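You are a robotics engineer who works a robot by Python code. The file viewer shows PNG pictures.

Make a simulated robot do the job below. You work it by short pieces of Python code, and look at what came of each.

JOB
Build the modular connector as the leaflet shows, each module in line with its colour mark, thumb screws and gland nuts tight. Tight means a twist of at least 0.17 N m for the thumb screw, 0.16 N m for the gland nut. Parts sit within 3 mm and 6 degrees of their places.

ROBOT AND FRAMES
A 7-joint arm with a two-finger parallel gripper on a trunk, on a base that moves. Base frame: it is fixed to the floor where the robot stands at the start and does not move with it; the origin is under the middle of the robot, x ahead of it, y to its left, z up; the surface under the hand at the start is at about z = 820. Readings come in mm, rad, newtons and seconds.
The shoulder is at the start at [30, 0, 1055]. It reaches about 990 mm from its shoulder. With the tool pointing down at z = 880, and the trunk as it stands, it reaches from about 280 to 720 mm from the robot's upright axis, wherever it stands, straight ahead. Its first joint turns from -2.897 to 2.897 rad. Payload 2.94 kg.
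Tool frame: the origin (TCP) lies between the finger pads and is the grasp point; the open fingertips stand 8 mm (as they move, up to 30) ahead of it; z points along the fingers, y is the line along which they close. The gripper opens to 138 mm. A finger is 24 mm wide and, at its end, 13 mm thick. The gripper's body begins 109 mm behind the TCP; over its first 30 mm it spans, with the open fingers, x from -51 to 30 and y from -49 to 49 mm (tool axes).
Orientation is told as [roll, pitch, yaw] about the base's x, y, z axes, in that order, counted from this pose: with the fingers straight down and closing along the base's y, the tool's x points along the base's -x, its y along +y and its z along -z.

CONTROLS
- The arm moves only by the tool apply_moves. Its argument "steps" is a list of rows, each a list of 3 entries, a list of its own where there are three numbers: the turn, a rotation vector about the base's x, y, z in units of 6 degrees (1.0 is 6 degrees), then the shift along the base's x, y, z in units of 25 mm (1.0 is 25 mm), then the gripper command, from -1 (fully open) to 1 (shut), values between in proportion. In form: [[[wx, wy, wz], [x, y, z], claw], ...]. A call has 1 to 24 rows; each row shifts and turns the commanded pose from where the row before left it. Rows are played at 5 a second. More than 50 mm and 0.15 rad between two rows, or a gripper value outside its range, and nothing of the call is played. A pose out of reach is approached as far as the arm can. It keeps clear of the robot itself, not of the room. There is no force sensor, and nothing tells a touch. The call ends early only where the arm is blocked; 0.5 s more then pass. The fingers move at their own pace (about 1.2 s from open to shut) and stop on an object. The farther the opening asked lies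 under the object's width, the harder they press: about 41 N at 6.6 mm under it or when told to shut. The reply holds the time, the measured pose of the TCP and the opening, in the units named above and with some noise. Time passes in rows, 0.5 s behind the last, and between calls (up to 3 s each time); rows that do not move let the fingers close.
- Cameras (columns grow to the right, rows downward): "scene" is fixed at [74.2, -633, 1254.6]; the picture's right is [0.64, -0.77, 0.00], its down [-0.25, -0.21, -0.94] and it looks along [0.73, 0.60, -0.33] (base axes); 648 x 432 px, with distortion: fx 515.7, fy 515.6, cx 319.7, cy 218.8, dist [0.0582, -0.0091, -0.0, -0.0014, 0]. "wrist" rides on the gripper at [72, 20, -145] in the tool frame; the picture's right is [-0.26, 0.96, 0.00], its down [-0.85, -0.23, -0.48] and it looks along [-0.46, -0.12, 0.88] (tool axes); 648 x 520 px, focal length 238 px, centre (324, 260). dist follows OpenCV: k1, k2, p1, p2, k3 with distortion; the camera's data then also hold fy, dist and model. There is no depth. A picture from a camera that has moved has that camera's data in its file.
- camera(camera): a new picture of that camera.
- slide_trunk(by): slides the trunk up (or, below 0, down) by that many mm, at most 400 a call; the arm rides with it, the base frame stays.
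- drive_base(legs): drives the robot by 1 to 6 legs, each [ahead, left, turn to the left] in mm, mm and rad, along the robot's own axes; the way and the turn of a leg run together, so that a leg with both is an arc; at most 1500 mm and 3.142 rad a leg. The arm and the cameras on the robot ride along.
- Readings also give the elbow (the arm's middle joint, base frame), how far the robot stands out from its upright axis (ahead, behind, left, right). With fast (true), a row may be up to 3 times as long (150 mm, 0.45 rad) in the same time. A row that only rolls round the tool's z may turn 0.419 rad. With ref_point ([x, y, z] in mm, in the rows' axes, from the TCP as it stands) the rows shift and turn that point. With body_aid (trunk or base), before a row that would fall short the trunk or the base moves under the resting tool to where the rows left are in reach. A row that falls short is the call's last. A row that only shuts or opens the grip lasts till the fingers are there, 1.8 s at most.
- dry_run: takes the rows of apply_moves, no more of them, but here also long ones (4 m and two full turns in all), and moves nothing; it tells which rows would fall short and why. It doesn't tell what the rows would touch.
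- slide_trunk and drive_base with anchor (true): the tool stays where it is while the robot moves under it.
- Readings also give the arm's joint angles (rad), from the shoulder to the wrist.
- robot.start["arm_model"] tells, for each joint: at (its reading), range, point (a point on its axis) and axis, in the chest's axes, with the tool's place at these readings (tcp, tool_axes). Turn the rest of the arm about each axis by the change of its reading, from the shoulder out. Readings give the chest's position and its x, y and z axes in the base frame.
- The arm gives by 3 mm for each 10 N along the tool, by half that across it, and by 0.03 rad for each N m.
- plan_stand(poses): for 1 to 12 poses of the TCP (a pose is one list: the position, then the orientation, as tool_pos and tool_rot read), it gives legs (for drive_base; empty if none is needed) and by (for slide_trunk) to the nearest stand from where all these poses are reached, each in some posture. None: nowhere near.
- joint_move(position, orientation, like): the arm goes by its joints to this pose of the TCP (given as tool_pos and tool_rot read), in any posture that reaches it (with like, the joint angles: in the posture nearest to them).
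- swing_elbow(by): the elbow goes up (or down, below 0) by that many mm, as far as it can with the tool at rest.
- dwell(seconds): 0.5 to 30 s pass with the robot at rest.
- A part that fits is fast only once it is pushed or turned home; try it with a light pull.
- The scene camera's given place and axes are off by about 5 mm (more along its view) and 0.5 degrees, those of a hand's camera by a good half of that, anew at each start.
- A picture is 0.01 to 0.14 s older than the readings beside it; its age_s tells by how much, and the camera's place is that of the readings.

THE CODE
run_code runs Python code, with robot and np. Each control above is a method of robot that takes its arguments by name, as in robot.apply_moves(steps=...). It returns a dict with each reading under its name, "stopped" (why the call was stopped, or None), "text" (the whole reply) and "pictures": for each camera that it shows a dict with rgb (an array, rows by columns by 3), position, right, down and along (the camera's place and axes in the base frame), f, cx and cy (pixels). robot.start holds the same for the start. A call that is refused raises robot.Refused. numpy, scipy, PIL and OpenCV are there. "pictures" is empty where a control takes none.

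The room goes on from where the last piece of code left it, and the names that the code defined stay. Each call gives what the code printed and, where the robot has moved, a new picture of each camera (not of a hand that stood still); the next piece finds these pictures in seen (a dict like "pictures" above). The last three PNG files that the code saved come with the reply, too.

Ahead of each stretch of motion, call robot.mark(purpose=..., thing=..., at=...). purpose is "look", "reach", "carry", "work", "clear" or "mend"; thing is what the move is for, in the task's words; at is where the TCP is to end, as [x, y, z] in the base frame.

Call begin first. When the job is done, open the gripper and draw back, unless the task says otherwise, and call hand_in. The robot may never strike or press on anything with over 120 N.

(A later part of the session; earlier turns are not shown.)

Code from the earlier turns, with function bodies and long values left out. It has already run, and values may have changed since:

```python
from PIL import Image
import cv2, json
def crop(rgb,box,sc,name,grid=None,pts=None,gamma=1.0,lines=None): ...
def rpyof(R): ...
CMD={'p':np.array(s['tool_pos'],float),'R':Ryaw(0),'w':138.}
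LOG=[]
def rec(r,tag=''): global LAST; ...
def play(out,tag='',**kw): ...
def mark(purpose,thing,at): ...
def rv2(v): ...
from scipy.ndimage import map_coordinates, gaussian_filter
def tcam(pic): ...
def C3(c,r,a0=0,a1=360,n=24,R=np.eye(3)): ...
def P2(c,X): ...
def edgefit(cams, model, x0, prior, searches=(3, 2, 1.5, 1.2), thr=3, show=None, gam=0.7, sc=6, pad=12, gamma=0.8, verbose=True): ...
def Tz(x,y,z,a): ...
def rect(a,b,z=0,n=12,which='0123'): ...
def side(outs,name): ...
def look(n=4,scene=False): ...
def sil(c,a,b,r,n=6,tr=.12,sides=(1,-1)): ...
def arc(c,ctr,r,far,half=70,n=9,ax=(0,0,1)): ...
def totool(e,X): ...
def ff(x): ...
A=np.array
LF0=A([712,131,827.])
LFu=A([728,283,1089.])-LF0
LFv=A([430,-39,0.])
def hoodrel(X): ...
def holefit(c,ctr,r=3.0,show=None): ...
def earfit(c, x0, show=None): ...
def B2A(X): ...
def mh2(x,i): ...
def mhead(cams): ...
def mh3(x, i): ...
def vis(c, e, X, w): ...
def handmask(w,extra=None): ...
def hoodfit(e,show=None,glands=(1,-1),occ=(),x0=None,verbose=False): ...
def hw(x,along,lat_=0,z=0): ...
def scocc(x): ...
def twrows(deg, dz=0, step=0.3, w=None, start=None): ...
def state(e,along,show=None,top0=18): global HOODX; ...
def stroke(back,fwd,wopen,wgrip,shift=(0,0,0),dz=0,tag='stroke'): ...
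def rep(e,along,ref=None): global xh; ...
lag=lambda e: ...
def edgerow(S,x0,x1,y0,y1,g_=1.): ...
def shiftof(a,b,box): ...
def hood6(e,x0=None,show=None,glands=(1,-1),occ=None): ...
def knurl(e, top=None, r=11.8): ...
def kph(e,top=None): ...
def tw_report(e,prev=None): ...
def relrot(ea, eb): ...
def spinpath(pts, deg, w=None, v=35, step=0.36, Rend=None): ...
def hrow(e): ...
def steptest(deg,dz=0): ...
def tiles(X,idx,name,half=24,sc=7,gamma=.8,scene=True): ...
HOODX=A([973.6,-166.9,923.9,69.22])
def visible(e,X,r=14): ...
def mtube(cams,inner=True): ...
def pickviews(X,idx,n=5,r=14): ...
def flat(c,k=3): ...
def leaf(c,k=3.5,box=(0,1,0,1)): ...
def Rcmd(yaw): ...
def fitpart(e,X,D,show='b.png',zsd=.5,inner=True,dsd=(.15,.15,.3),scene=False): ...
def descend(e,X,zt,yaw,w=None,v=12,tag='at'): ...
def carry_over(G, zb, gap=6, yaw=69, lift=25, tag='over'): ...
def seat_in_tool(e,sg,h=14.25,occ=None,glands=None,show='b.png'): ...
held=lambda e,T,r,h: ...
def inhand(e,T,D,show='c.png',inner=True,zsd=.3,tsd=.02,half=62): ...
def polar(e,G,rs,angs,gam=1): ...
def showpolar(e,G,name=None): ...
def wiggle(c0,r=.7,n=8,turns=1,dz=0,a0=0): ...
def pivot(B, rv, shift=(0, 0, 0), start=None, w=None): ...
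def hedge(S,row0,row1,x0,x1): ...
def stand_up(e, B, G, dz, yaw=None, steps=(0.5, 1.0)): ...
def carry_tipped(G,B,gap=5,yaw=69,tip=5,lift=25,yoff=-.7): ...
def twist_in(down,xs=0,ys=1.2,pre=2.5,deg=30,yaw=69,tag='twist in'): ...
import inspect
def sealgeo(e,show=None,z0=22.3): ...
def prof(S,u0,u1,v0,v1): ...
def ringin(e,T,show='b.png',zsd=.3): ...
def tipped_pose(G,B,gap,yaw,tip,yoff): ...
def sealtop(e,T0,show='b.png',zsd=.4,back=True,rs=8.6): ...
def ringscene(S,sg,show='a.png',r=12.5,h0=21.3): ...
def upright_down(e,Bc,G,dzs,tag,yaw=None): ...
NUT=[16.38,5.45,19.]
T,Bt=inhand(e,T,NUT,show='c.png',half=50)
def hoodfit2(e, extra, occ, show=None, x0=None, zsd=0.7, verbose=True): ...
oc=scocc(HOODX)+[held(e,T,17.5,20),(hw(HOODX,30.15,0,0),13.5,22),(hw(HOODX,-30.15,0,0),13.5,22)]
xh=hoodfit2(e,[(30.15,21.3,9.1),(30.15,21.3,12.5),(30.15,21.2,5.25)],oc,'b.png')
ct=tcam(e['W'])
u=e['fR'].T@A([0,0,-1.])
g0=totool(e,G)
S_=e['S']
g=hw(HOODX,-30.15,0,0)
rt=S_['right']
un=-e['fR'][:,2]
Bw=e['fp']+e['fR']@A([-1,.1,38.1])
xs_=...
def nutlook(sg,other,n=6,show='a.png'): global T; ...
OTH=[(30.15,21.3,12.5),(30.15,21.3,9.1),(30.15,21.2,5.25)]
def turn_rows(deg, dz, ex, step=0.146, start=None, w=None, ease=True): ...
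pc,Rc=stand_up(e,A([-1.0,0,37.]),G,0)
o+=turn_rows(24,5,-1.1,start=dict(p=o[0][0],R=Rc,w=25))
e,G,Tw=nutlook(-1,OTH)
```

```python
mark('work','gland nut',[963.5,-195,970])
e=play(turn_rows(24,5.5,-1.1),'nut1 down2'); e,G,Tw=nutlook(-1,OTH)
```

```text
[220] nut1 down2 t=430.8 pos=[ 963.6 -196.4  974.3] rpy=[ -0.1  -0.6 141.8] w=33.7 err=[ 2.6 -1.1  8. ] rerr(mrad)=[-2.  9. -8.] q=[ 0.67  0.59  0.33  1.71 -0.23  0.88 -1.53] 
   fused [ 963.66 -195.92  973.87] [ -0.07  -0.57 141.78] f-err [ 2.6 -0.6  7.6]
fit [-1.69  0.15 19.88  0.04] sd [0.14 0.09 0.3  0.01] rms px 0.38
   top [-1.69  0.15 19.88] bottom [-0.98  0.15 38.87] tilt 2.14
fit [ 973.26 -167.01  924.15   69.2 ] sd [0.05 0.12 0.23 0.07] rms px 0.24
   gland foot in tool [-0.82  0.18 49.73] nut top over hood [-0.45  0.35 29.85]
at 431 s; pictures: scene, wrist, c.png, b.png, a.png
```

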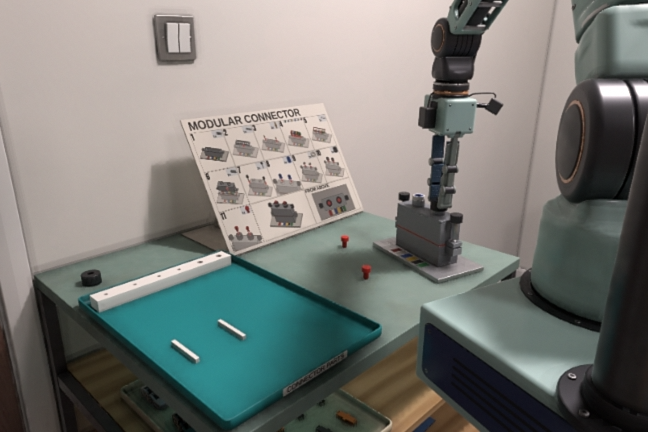

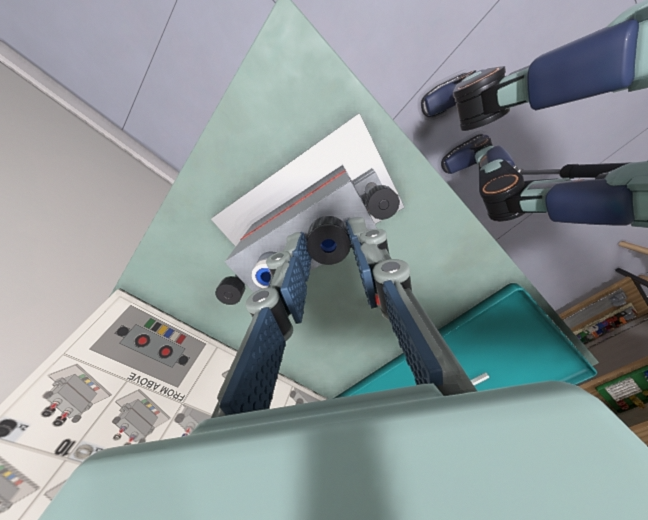

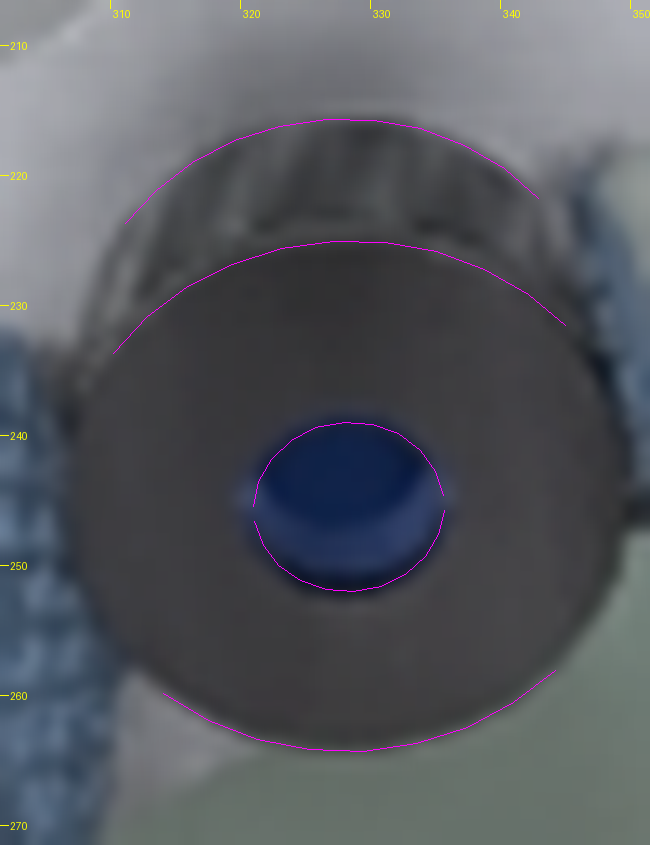

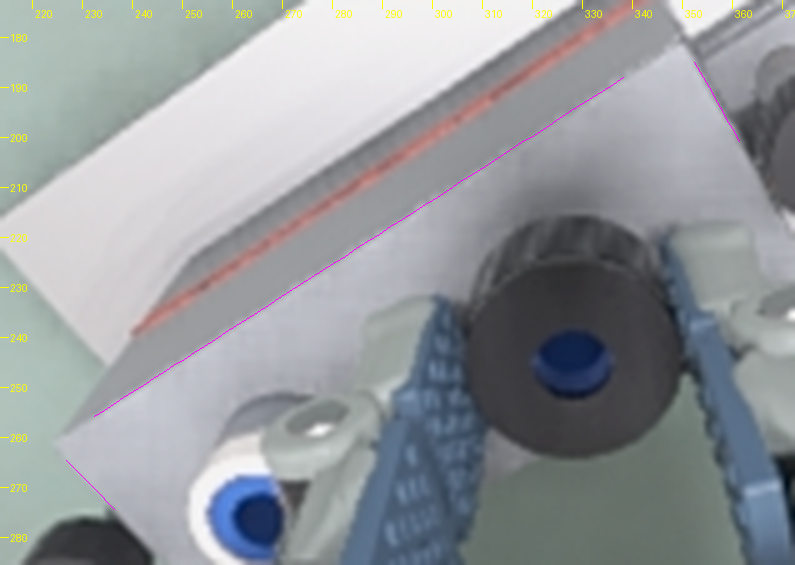

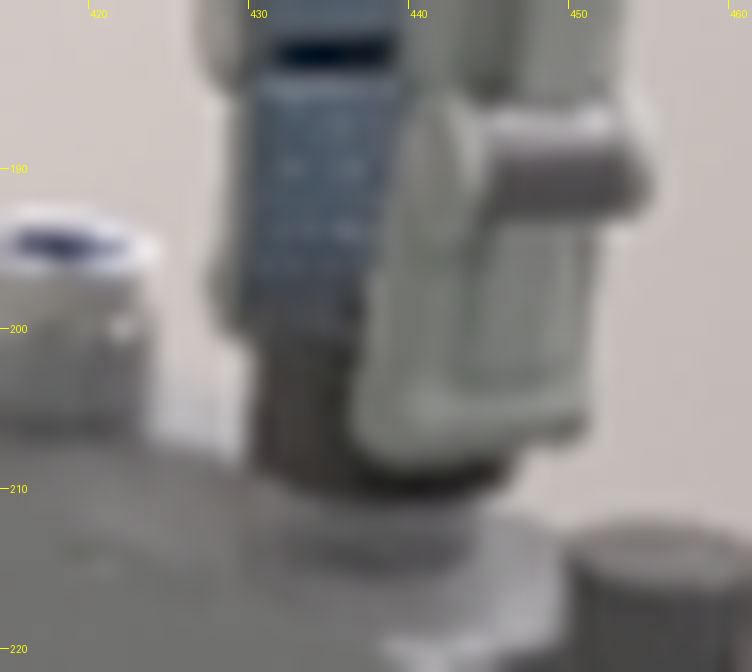

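```python
mark('work','gland nut',[963.5,-195,973])
E220=LAST
try:
    e=play(turn_rows(275,0,-1.2,step=.33),'nut1 turn 1')
except robot.Refused as ex:
    print('refused',ex)
e,G,Tw=nutlook(-1,OTH)
```

```text
[221] nut1 turn 1 t=434.3 pos=[ 962.5 -195.3  971.9] rpy=[   0.5    0.1 -133.2] w=33.2 err=[ 1.6 -1.6  5.6] rerr(mrad)=[-15.  -4.  -7.] q=[-0.16  0.72 -0.8   1.71  0.6   0.97  2.64] 
   fused [ 963.   -193.97  971.95] [   0.44    0.06 -133.09] f-err [ 2.1 -0.2  5.7]
fit [-1.65  0.15 19.73  0.04] sd [0.14 0.07 0.3  0.01] rms px 0.29
   top [-1.65  0.15 19.73] bottom [-0.98  0.15 38.72] tilt 2.02
fit [ 973.41 -166.58  924.37   69.08] sd [0.06 0.04 0.21 0.09] rms px 0.39
   gland foot in tool [-0.86 -0.09 47.57] nut top over hood [-0.54 -0.61 27.84]
at 434 s; pictures: scene, wrist, c.png, b.png, a.png
```

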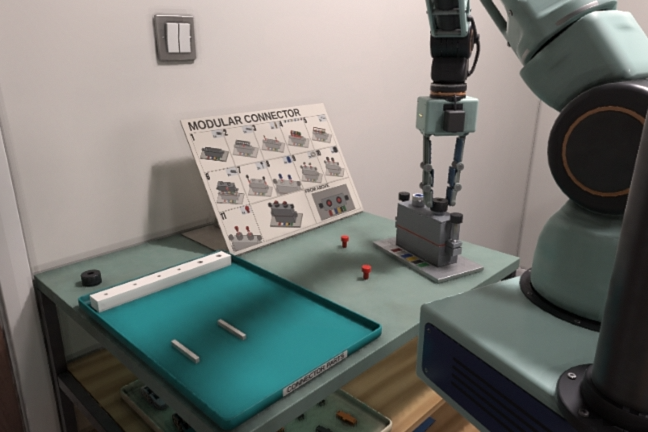

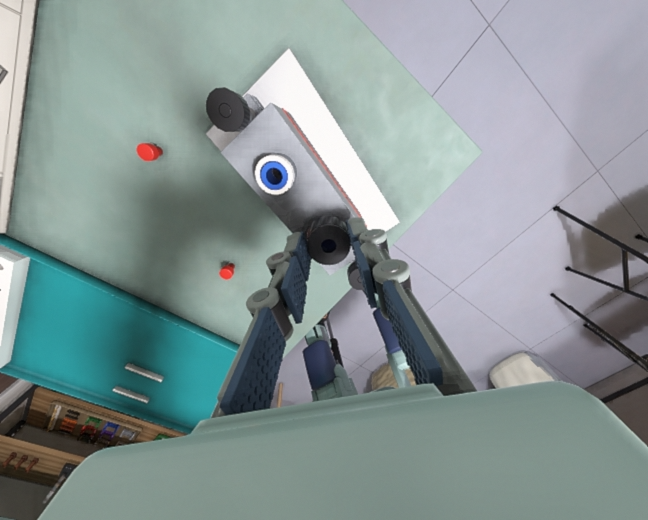

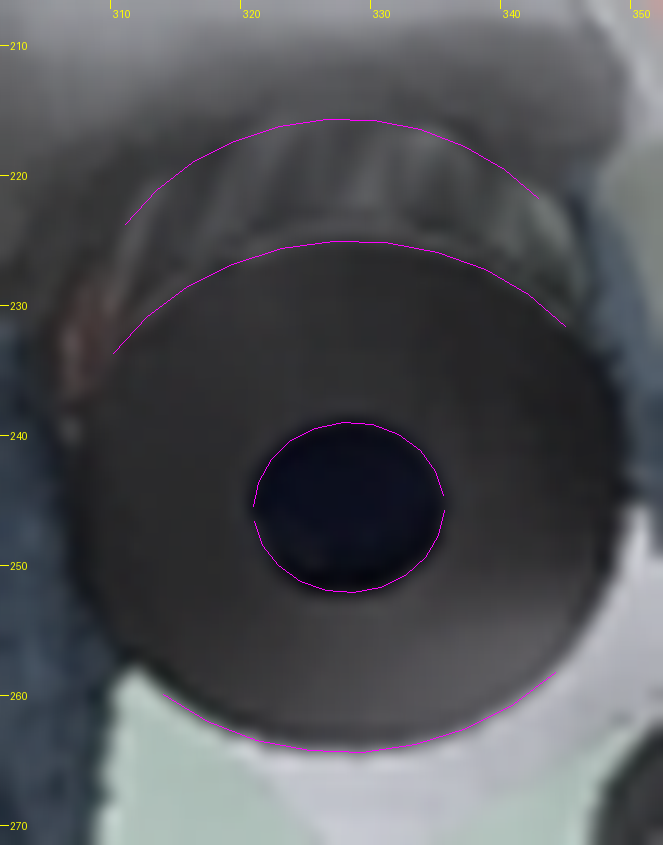

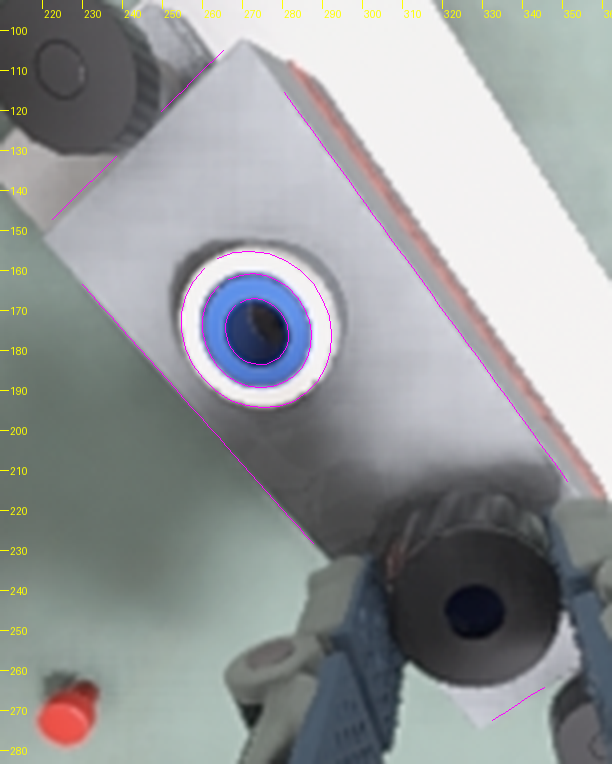

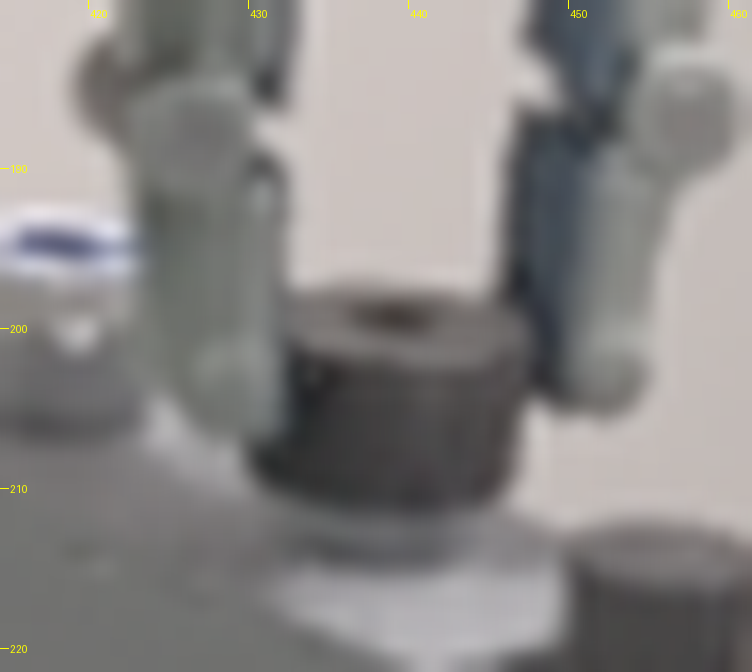

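```python
def nutscene(S,sg,h0,show=None):
    g=hw(HOODX,sg*30.15,0,0); rt=S['right']
    def m(x,i):
        b=g+[0,0,x[0]-19]+rt*x[1]; return [arc(S,b,16.3,False,35,11)]
    x=edgefit([S],m,[h0+1,0],[3,.05],searches=(2,1.5,1.2),show=show,sc=10,pad=10,verbose=False); return x[0]-1.0
print([round(nutscene(LOG[k]['S'],-1,h),2) for k,h in((219,31),(220,30),(221,28))])
def nstroke(back,fwd,shift,dz,tag,wopen=39.5,wgrip=25):
    p=CMD['p']+A(shift,float); R=CMD['R'].copy()
    o=[(CMD['p']+A(shift,float)*[0,0,1],R,CMD['w'])] if abs(shift[2])>.3 else []
    o+=[(o[-1][0] if o else CMD['p'].copy(),R,wopen)]
    o+=twrows(-back,0,.41,start=dict(p=p,R=R,w=wopen))
    e=play(o,tag+' back')
    o=[(CMD['p'].copy(),CMD['R'].copy(),wgrip)]
    if fwd: o+=twrows(fwd,dz,.36,w=wgrip)
    return play(o,tag+' turn')
mark('work','gland nut',[963.3,-194.6,968.5])
sh=CMD['R']@A([-1.2,0,0]); sh[2]=0.8
e=nstroke(346,346,sh,2.2,'nut1 2'); T=A([0,0,18.5])
e,G,Tw=nutlook(-1,OTH); print(nutscene(e['S'],-1,26))
```

```text
[np.float64(30.83), np.float64(29.67), np.float64(28.53)]
[222] nut1 2 back t=438.4 pos=[ 962.8 -195.3  971.1] rpy=[   0.2   -0.2 -147.1] w=39.3 err=[ 2.7 -0.7  4. ] rerr(mrad)=[-15.   4.  -6.] q=[ 0.85  0.65  0.59  1.71 -0.44  0.92 -2.61] 
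[223] nut1 2 turn t=443.0 pos=[ 963.2 -195.2  970.7] rpy=[   0.3    0.1 -133.2] w=34.1 err=[ 3.1 -0.6  5.8] rerr(mrad)=[-12.  -3.  -7.] q=[-0.15  0.72 -0.79  1.72  0.61  0.96  2.64] 
   fused [ 963.13 -194.    970.39] [   0.3     0.11 -133.13] f-err [3.1 0.6 5.5]
fit [-1.51  0.18 18.47  0.04] sd [0.13 0.07 0.27 0.01] rms px 0.28
   top [-1.51  0.18 18.47] bottom [-0.82  0.18 37.45] tilt 2.11
fit [ 973.22 -166.54  924.6    69.4 ] sd [0.06 0.05 0.21 0.09] rms px 0.43
   gland foot in tool [-1.   -0.1  45.79] nut top over hood [-0.29 -0.5  27.33]
27.211708959346428
at 443 s; pictures: scene, wrist, c.png, b.png, a.png
```

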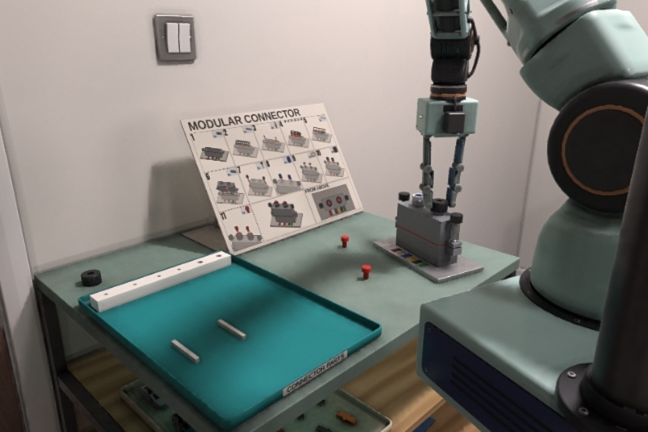

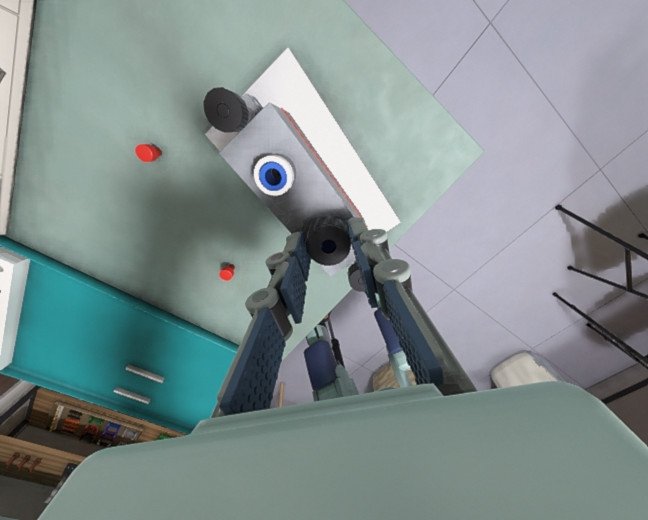

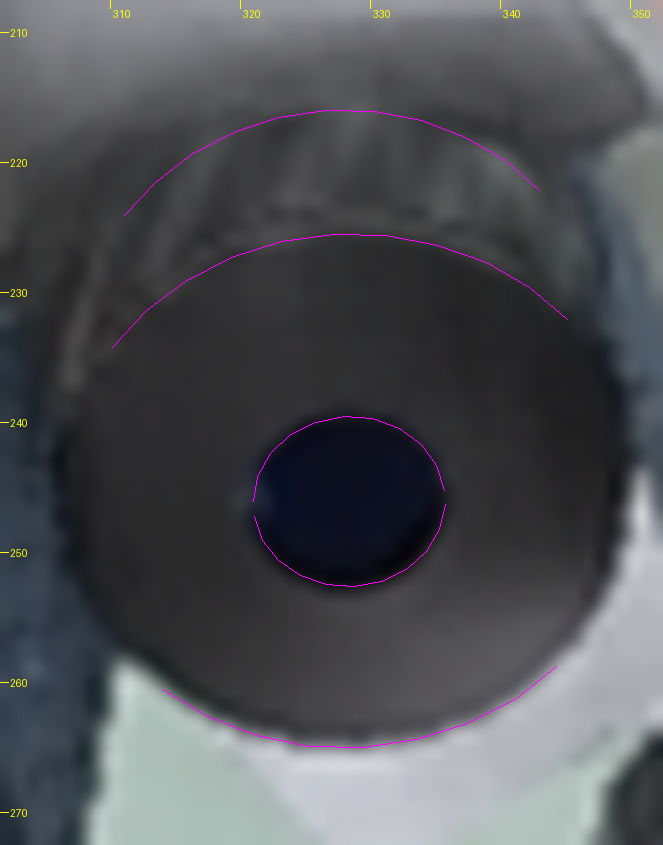

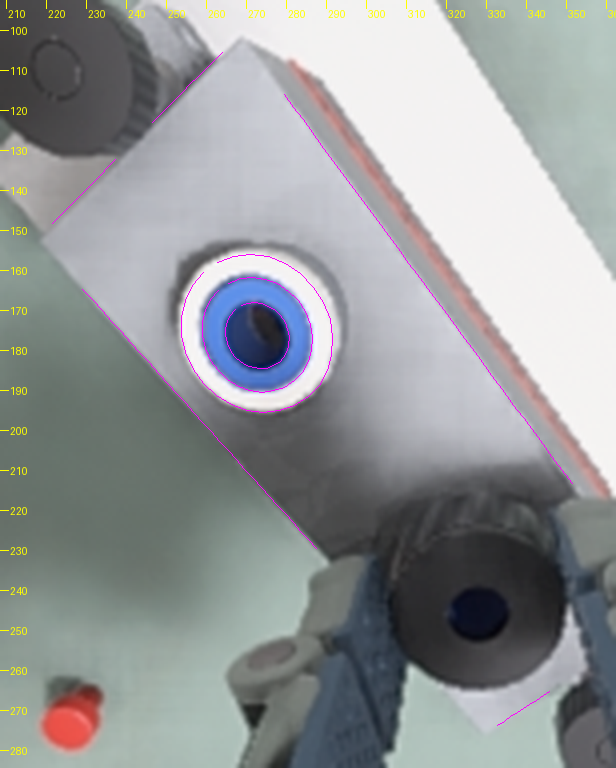

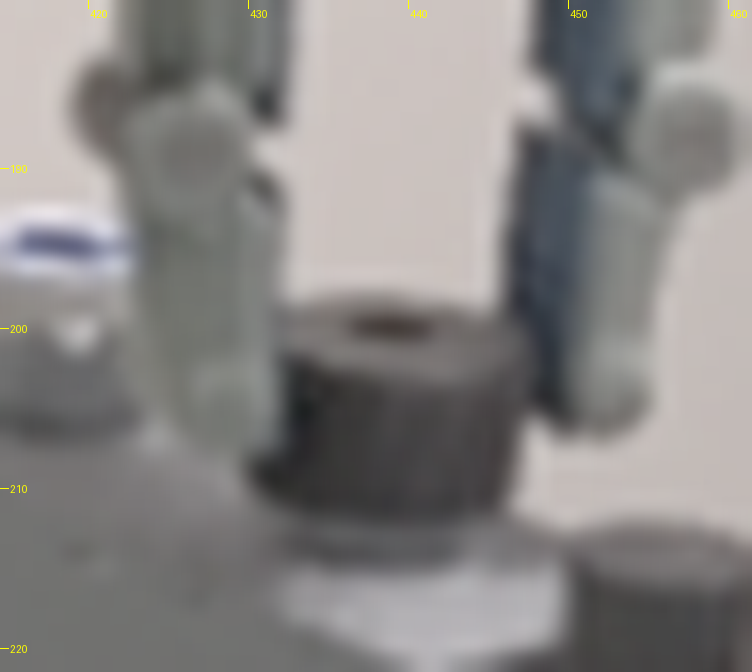

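```python
mark('work','gland nut',[963.3,-194.6,968.5])
sh=CMD['R']@A([-.6,0,0]); sh[2]=0.8
e=nstroke(346,346,sh,1.6,'nut1 3',wgrip=30)
e,G,Tw=nutlook(-1,OTH); print(nutscene(e['S'],-1,26), shiftof(LOG[221]['S'],e['S'],(388,225,470,272)))
```

```text
[224] nut1 3 back t=447.2 pos=[ 961.5 -195.6  969.2] rpy=[  -0.1    0.  -146.8] w=39.5 err=[ 1.8 -0.6  3.5] rerr(mrad)=[-8.  3. -1.] q=[ 0.86  0.65  0.6   1.72 -0.45  0.91 -2.61] 
[225] nut1 3 turn t=451.6 pos=[ 961.8 -195.3  969.1] rpy=[   0.4   -0.1 -133.2] w=32.9 err=[ 2.1 -0.3  5. ] rerr(mrad)=[-15.  -2.  -8.] q=[-0.17  0.73 -0.81  1.72  0.62  0.97  2.63] 
   fused [ 962.4  -194.52  968.73] [   0.38   -0.07 -133.19] f-err [2.7 0.5 4.7]
fit [-0.28  0.17 18.43  0.04] sd [0.12 0.08 0.26 0.01] rms px 0.29
   top [-0.28  0.17 18.43] bottom [ 0.55  0.17 37.42] tilt 2.51
fit [ 973.66 -166.25  925.09   69.02] sd [0.05 0.04 0.18 0.08] rms px 0.39
   gland foot in tool [ 0.45 -0.03 43.64] nut top over hood [-0.47 -0.53 25.21]
25.829773860121136 [-0. -0.]
at 452 s; pictures: scene, wrist, c.png, b.png, a.png
```

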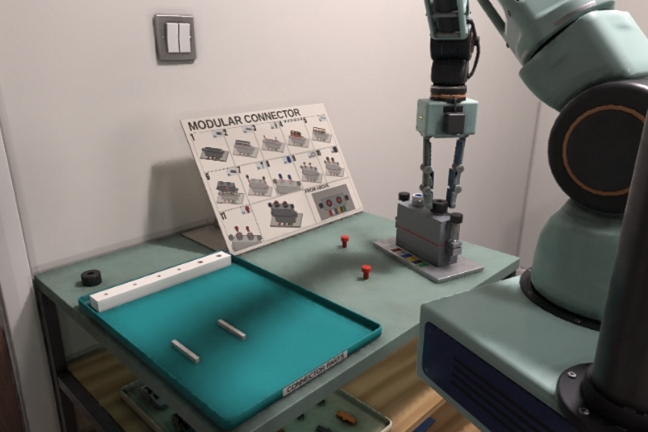

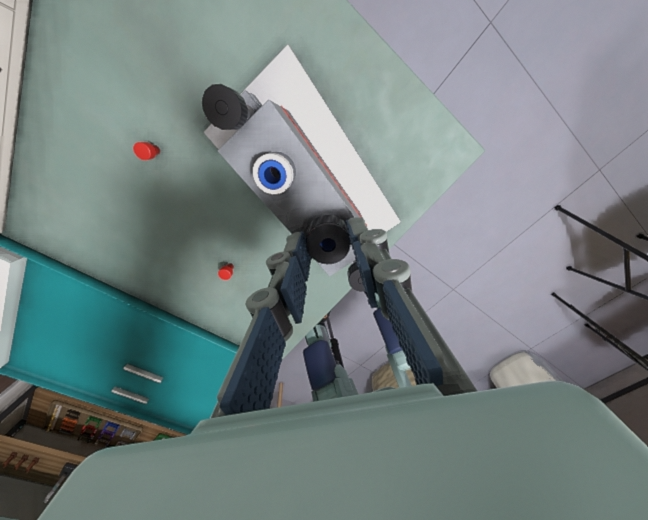

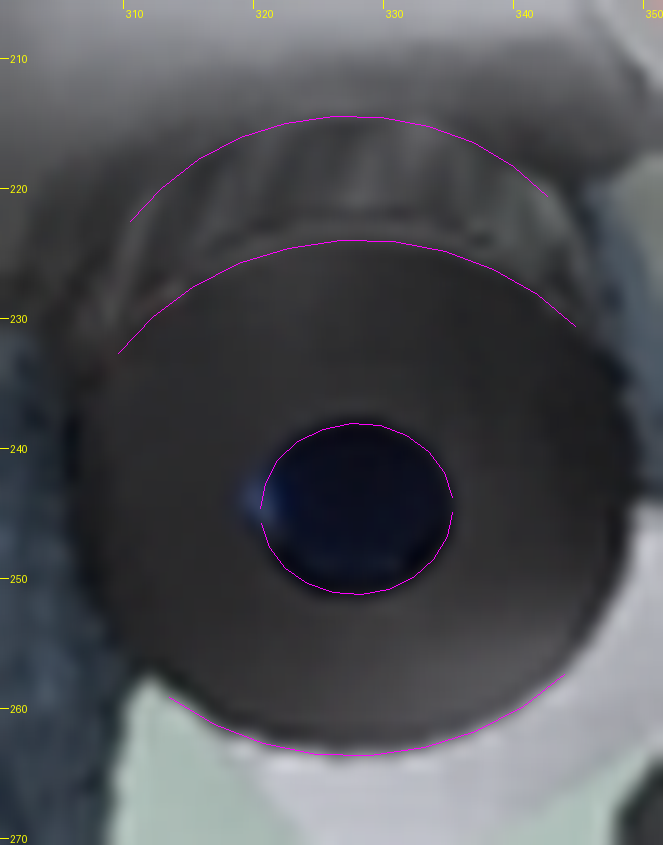

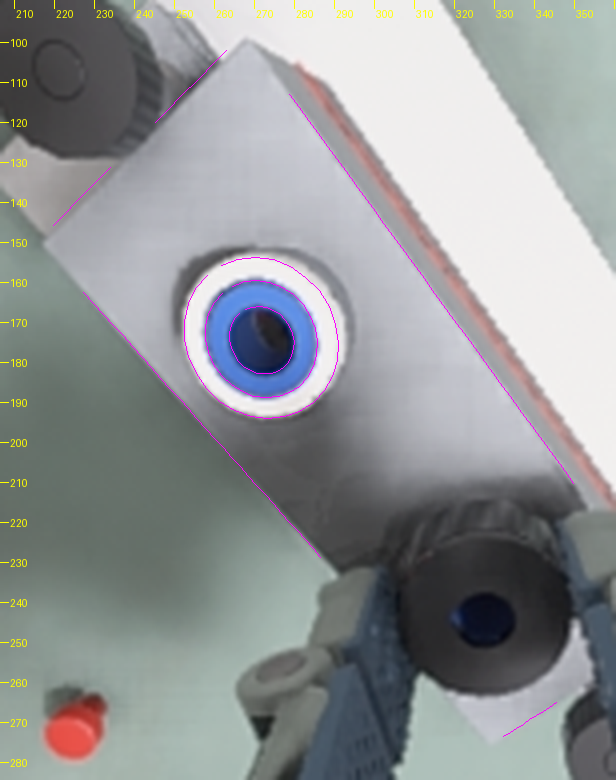

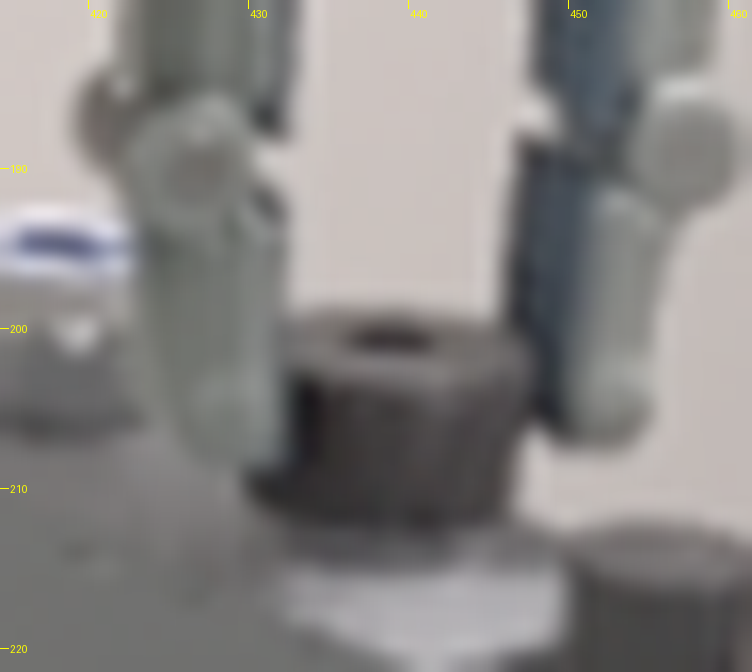

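```python
mark('work','gland nut',[963,-194.6,967.6])
e=nstroke(346,346,[0,0,1.0],1.5,'nut1 4',wgrip=29.7); T=A([0,0,19])
e,G,Tw=nutlook(-1,OTH); print(nutscene(e['S'],-1,24.6), shiftof(LOG[221]['S'],e['S'],(388,225,470,272)))
print('top shift',shiftof(LOG[225]['S'],e['S'],(435,196,443,205)),shiftof(LOG[223]['S'],LOG[225]['S'],(435,196,443,205)),shiftof(LOG[221]['S'],LOG[223]['S'],(435,196,443,205)))
```

```text
[226] nut1 4 back t=455.7 pos=[ 960.6 -194.8  969.3] rpy=[   0.2    0.1 -146.7] w=39.2 err=[0.9 0.2 4.2] rerr(mrad)=[-11.  -1.   0.] q=[ 0.87  0.66  0.61  1.72 -0.46  0.91 -2.6 ] 
[227] nut1 4 turn t=460.3 pos=[ 962.6 -195.1  967.6] rpy=[   0.    -0.1 -132.8] w=34.2 err=[ 2.9 -0.1  4. ] rerr(mrad)=[-11.   3.  -1.] q=[-0.15  0.73 -0.8   1.72  0.61  0.97  2.62] 
   fused [ 962.36 -194.08  967.24] [  -0.01   -0.1  -132.74] f-err [2.7 0.9 3.7]
fit [-1.13  0.18 18.82  0.05] sd [0.14 0.07 0.31 0.01] rms px 0.3
   top [-1.13  0.18 18.82] bottom [-0.26  0.18 37.8 ] tilt 2.6
fit [ 972.9  -166.33  923.53   69.27] sd [0.06 0.04 0.19 0.09] rms px 0.45
   gland foot in tool [-0.34  0.21 43.71] nut top over hood [-0.53 -0.52 24.89]
20.640902291161282 [-0.05  0.03]
top shift [-0.19  0.21] [-0.04  0.69] [-0.16  0.63]
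at 460 s; pictures: scene, wrist, c.png, b.png, a.png
```

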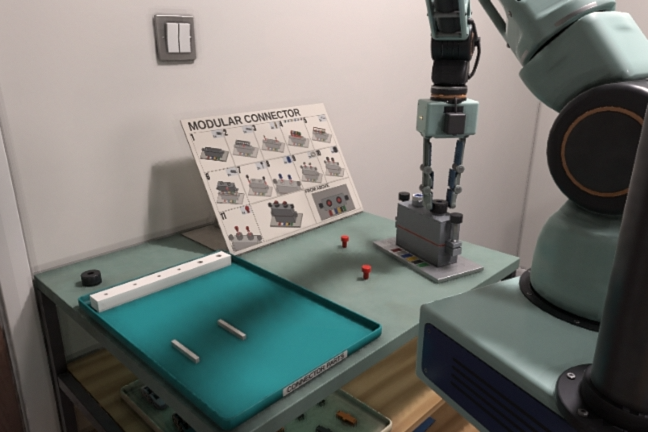

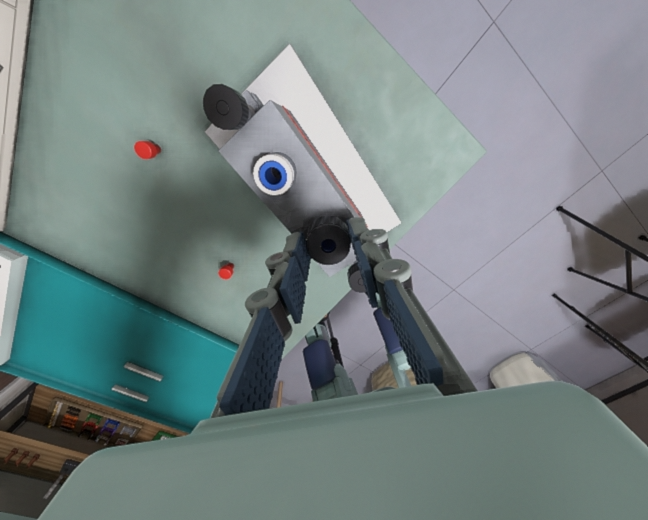

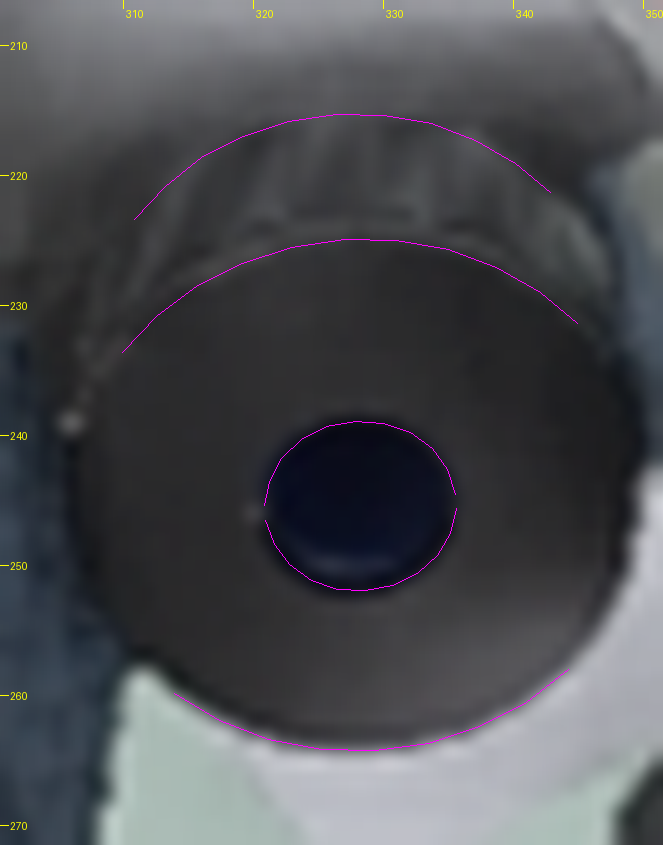

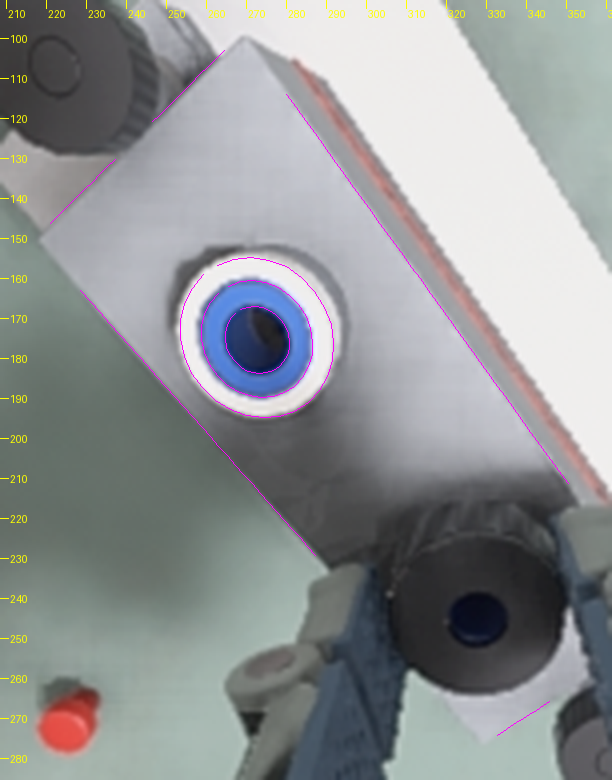

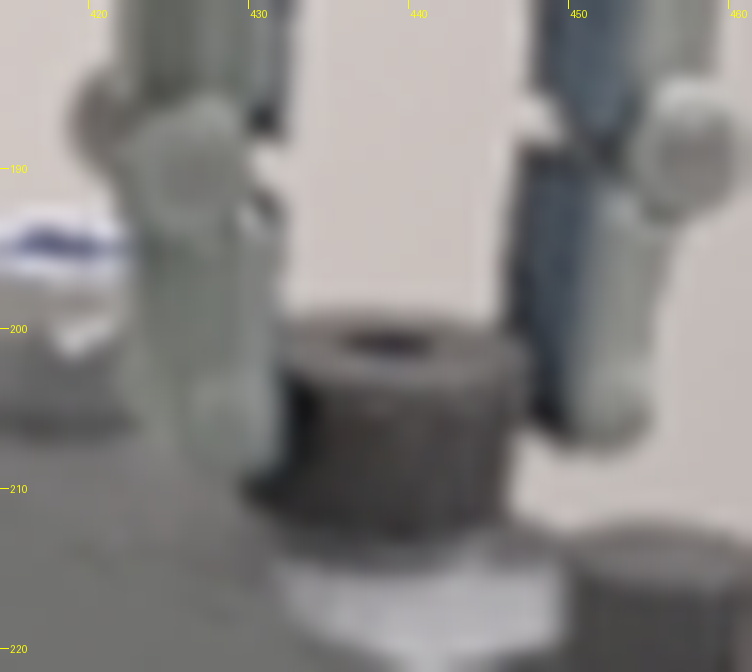

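```python
def nutprof(e,T0=(0,0,18.8),r=16.3):
    ct=tcam(e['W']); im=gaussian_filter(e['W']['rgb'].astype(float).mean(2),.4)
    x=edgefit([ct],lambda x,i:[arc(ct,A(x),16.38,True,45,11,ax=(0,0,1)),C3(A(x),5.45,n=16)],T0,[2,.7,.1],searches=(3,2,1.2),verbose=False)
    a=np.radians(np.arange(-32,62,1.)); rows=[]
    for dz in np.arange(4,16,1.):
        U=P2(ct,np.c_[x[0]+r*np.cos(a),x[1]+r*np.sin(a),0*a+x[2]+dz]); rows.append(map_coordinates(im,[U[:,1],U[:,0]],order=3))
    rows=A(rows); pr=rows.mean(0); pr=pr/gaussian_filter(pr,8)-1; win=np.hanning(len(a)+2)[1:-1]
    N=np.arange(8,60); F=A([(pr*win*np.exp(-1j*n*a)).sum() for n in N])/win.sum()
    return x,N,F,rows,pr
ims=[]
for k in(216,217,218,219,220,221,223,225,227):
    x_,N_,F_,rows,pr=nutprof(LOG[k]); j=np.argsort(-abs(F_))[:4]; print(k,x_.round(2),N_[j],abs(F_[j]).round(3),{n:int(np.degrees(np.angle(F_[N_==n][0]))) for n in(20,24,28,30)})
    ims.append(np.clip((rows/gaussian_filter(rows,(6,8))-1)*500+128,0,255))
Image.fromarray(np.vstack([np.vstack([i,np.zeros((1,i.shape[1]))]) for i in ims]).astype(np.uint8)).resize((94*10,13*9*7),Image.BICUBIC).save('a.png')
```

```text
216 [-0.85  0.14 18.8 ] [12 13 11 14] [0.03 0.03 0.03 0.03] {20: -178, 24: 136, 28: 70, 30: -5}
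217 [-0.47  0.28 18.82] [12 11 13 10] [0.04 0.04 0.04 0.03] {20: 77, 24: 121, 28: 73, 30: 9}
218 [-0.83  0.23 18.84] [12 11 13 10] [0.04 0.04 0.04 0.03] {20: 134, 24: 148, 28: 86, 30: 10}
219 [-0.64  0.13 18.82] [12 13 11 14] [0.03 0.03 0.03 0.03] {20: 97, 24: 124, 28: 64, 30: -3}
220 [-0.87 -0.07 18.82] [12 13 11 14] [0.05 0.04 0.04 0.04] {20: 127, 24: 132, 28: 73, 30: -5}
221 [-1.03  0.23 18.82] [12 11 13 10] [0.05 0.05 0.04 0.04] {20: -164, 24: -148, 28: 157, 30: 128}
223 [-1.49  0.12 18.82] [12 11 13 10] [0.04 0.04 0.04 0.04] {20: 162, 24: -175, 28: 139, 30: -115}
225 [-0.25  0.2  18.82] [12 11 13 10] [0.04 0.04 0.04 0.04] {20: -46, 24: -78, 28: -89, 30: -123}
227 [-0.93  0.12 18.82] [12 13 11 14] [0.04 0.04 0.04 0.04] {20: 52, 24: 23, 28: -34, 30: -130}
at 460 s; pictures: a.png
```

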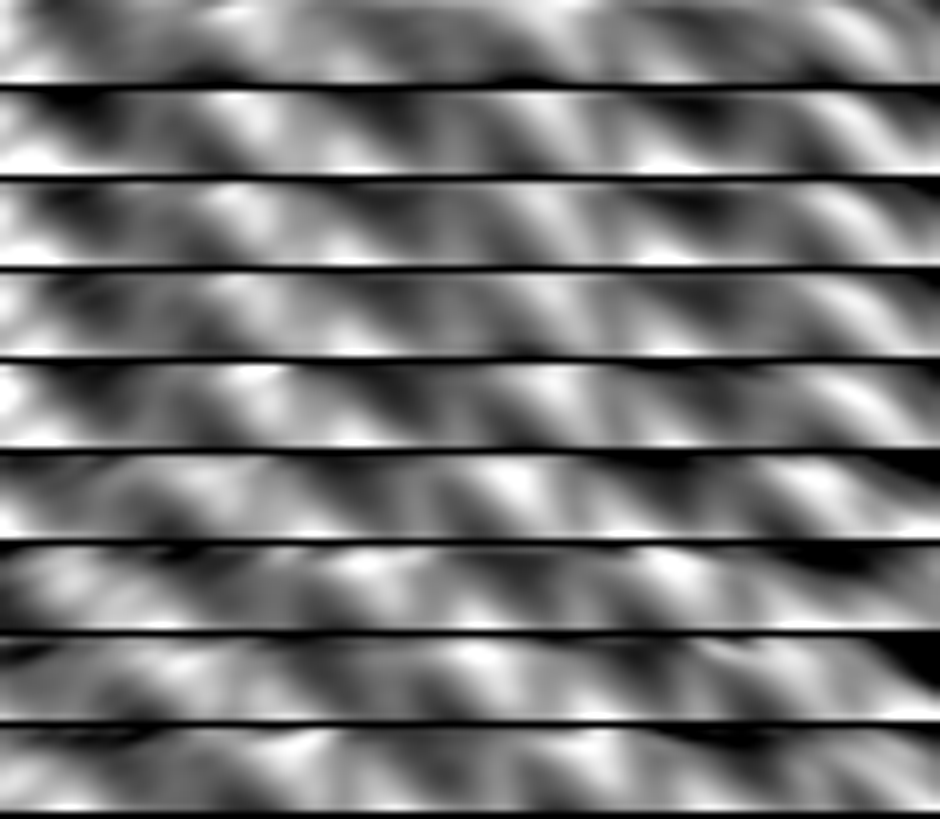

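```python
def nph(e):
    x_,N_,F_,rows,pr=nutprof(e); return float(np.degrees(np.angle(F_[N_==12][0]))/12)
print([round(nph(LOG[k]),1) for k in(216,217,218,219,220,221,223,225,227)])
mark('work','gland nut',[962.5,-194.3,967.3])
e0=LAST
e=play([(CMD['p'].copy(),CMD['R'].copy(),26.6)]+twrows(10,0,.09,w=26.6),'nut1 test'); e=look(8,True)
print('ridge phase',nph(e0),nph(e),'top',shiftof(e0['S'],e['S'],(435,196,443,205)),'base',shiftof(e0['S'],e['S'],(388,225,470,272)),'yaw',np.degrees(rpyof(e['fR'])[2]-rpyof(e0['fR'])[2]))
xh=hoodfit2(e,OTH,scocc(HOODX)+[held(e,T,17.5,20),(hw(HOODX,30.15,0,0),13.5,22)])
```

```text
[4.1, 4.0, 5.0, 3.6, 4.5, 8.8, -7.1, 11.6, 1.8]
[228] nut1 test t=461.5 pos=[ 961.1 -195.8  968.3] rpy=[   0.    -0.2 -142.4] w=32.9 err=[ 1.4 -0.8  4.7] rerr(mrad)=[-12.   5.   6.] q=[-0.17  0.74 -0.83  1.72  0.65  0.98  2.77] 
   fused [ 961.75 -195.14  968.09] [  -0.03   -0.22 -142.38] f-err [ 2.1 -0.2  4.5]
ridge phase 1.7717124805464464 11.293183183015772 top [-0.07  0.02] base [-0.01  0.01] yaw -9.64374656832351
fit [ 973.06 -166.75  925.02   68.96] sd [0.06 0.04 0.2  0.08] rms px 0.36
at 461 s; pictures: scene, wrist
```

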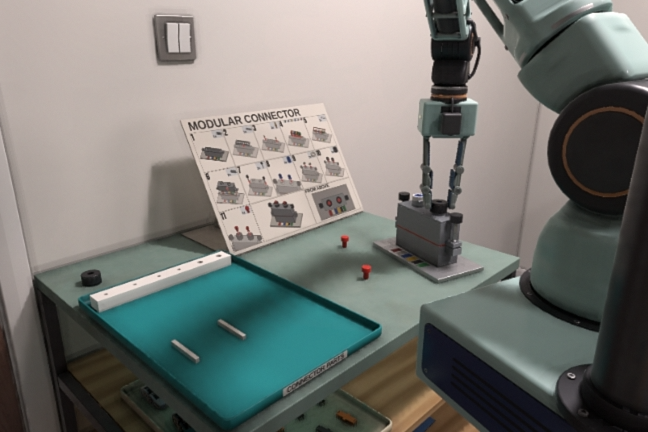

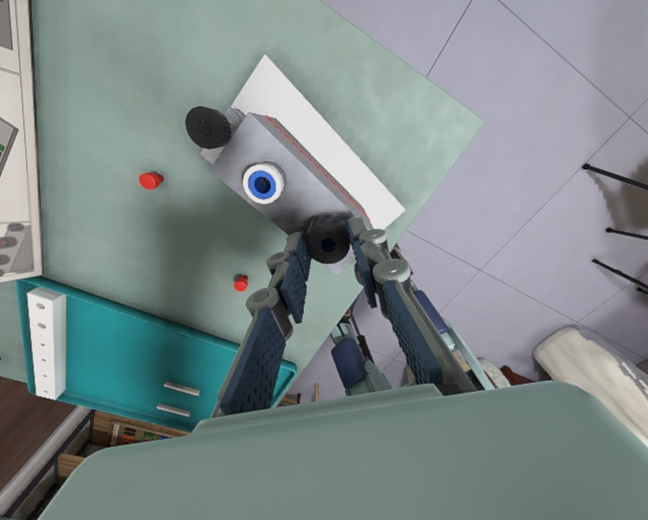

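```python
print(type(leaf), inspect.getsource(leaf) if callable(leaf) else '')
print(LF0,LFu,LFv)
```

```text
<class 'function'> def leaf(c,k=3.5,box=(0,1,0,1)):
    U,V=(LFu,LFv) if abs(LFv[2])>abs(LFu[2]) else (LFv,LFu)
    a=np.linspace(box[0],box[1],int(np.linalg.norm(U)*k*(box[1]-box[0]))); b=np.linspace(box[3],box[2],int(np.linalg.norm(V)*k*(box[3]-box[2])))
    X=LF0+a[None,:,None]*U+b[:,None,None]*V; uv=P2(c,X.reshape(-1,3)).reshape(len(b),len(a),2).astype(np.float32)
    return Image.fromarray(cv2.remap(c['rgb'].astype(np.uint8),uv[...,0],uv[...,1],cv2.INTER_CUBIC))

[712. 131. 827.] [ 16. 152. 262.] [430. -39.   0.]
at 461 s; pictures: none, as the robot has not moved
```

```python
ims=[leaf(LOG[k]['c'],4,(.2,.75,0,.42)) for k in(200,201)]
side(ims,'a.png')
ims=[leaf(LOG[k]['c'],4,(0,.45,0,.42)) for k in(208,)]+[leaf(LOG[200]['c'],4,(.4,.85,.3,.72))]
side(ims,'b.png')
```

```text
at 461 s; pictures: a.png, b.png
```

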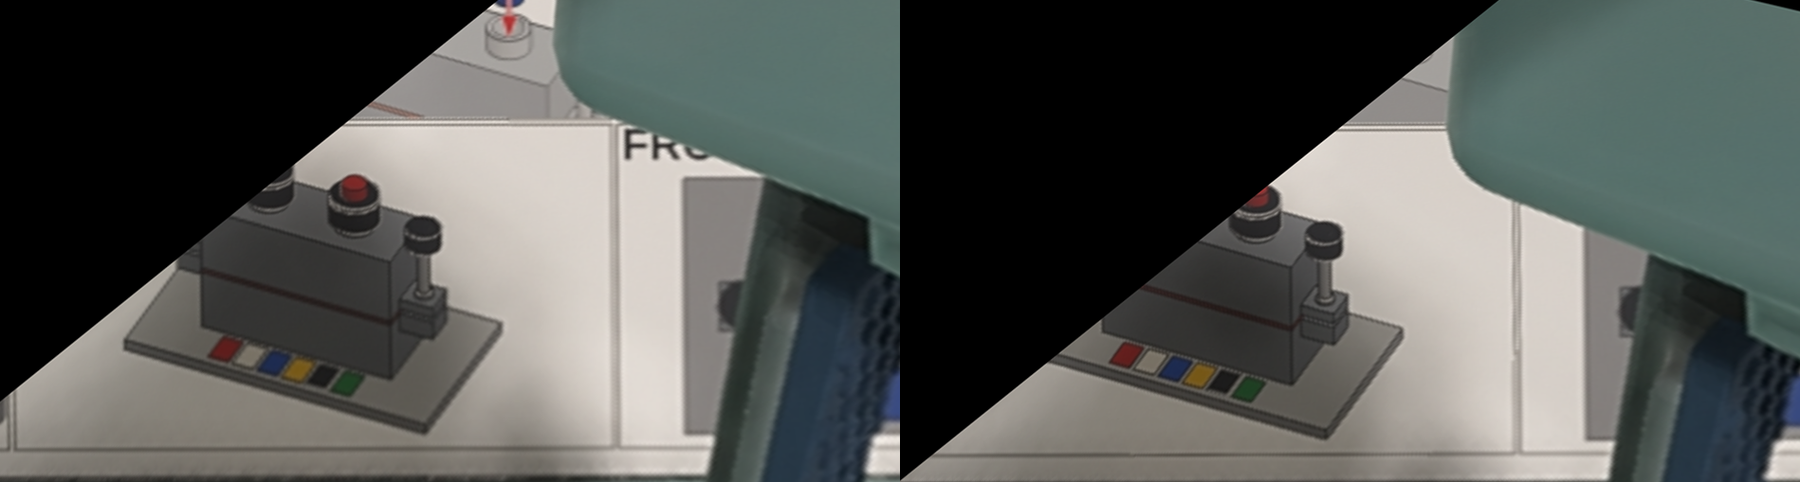

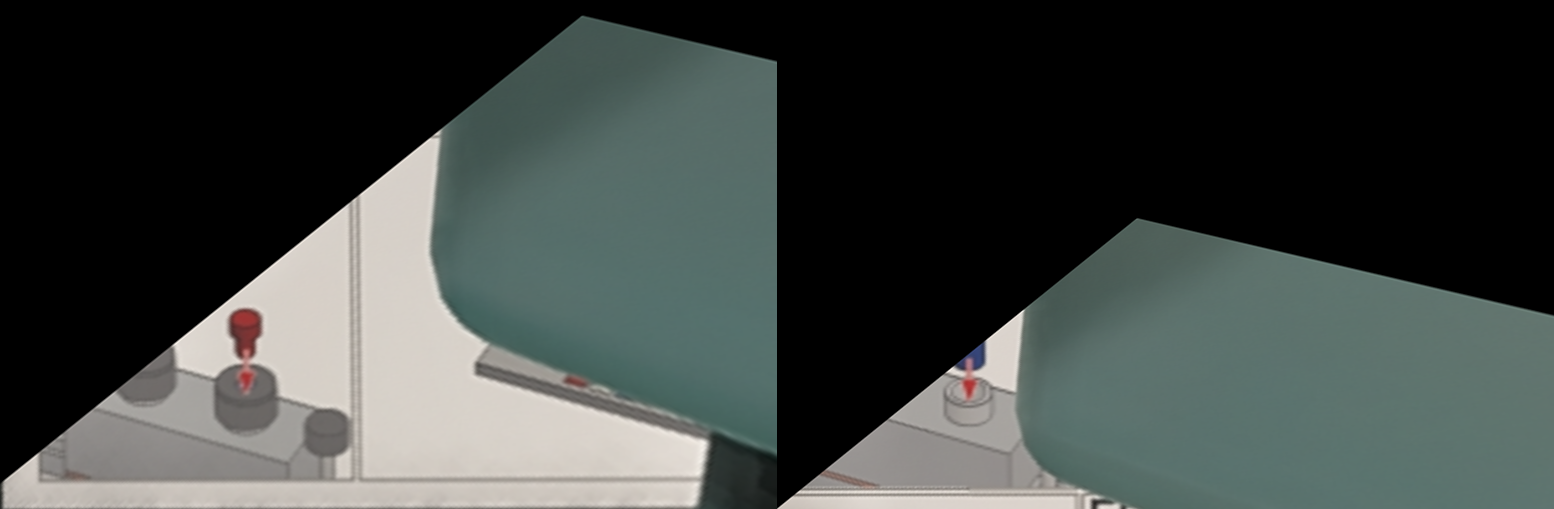

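```python
def leafz(k,box,kk=14,g=.6):
    c=dict(LOG[k]['c']); c['rgb']=LOG[k]['W']['rgb']; im=A(leaf(c,kk,box)).astype(float); return Image.fromarray((255*(im/255)**g).astype(np.uint8))
side([leafz(200,(.36,.48,.13,.29)),leafz(208,(.09,.22,.01,.18))],'a.png')
```

```text
at 461 s; pictures: a.png
```

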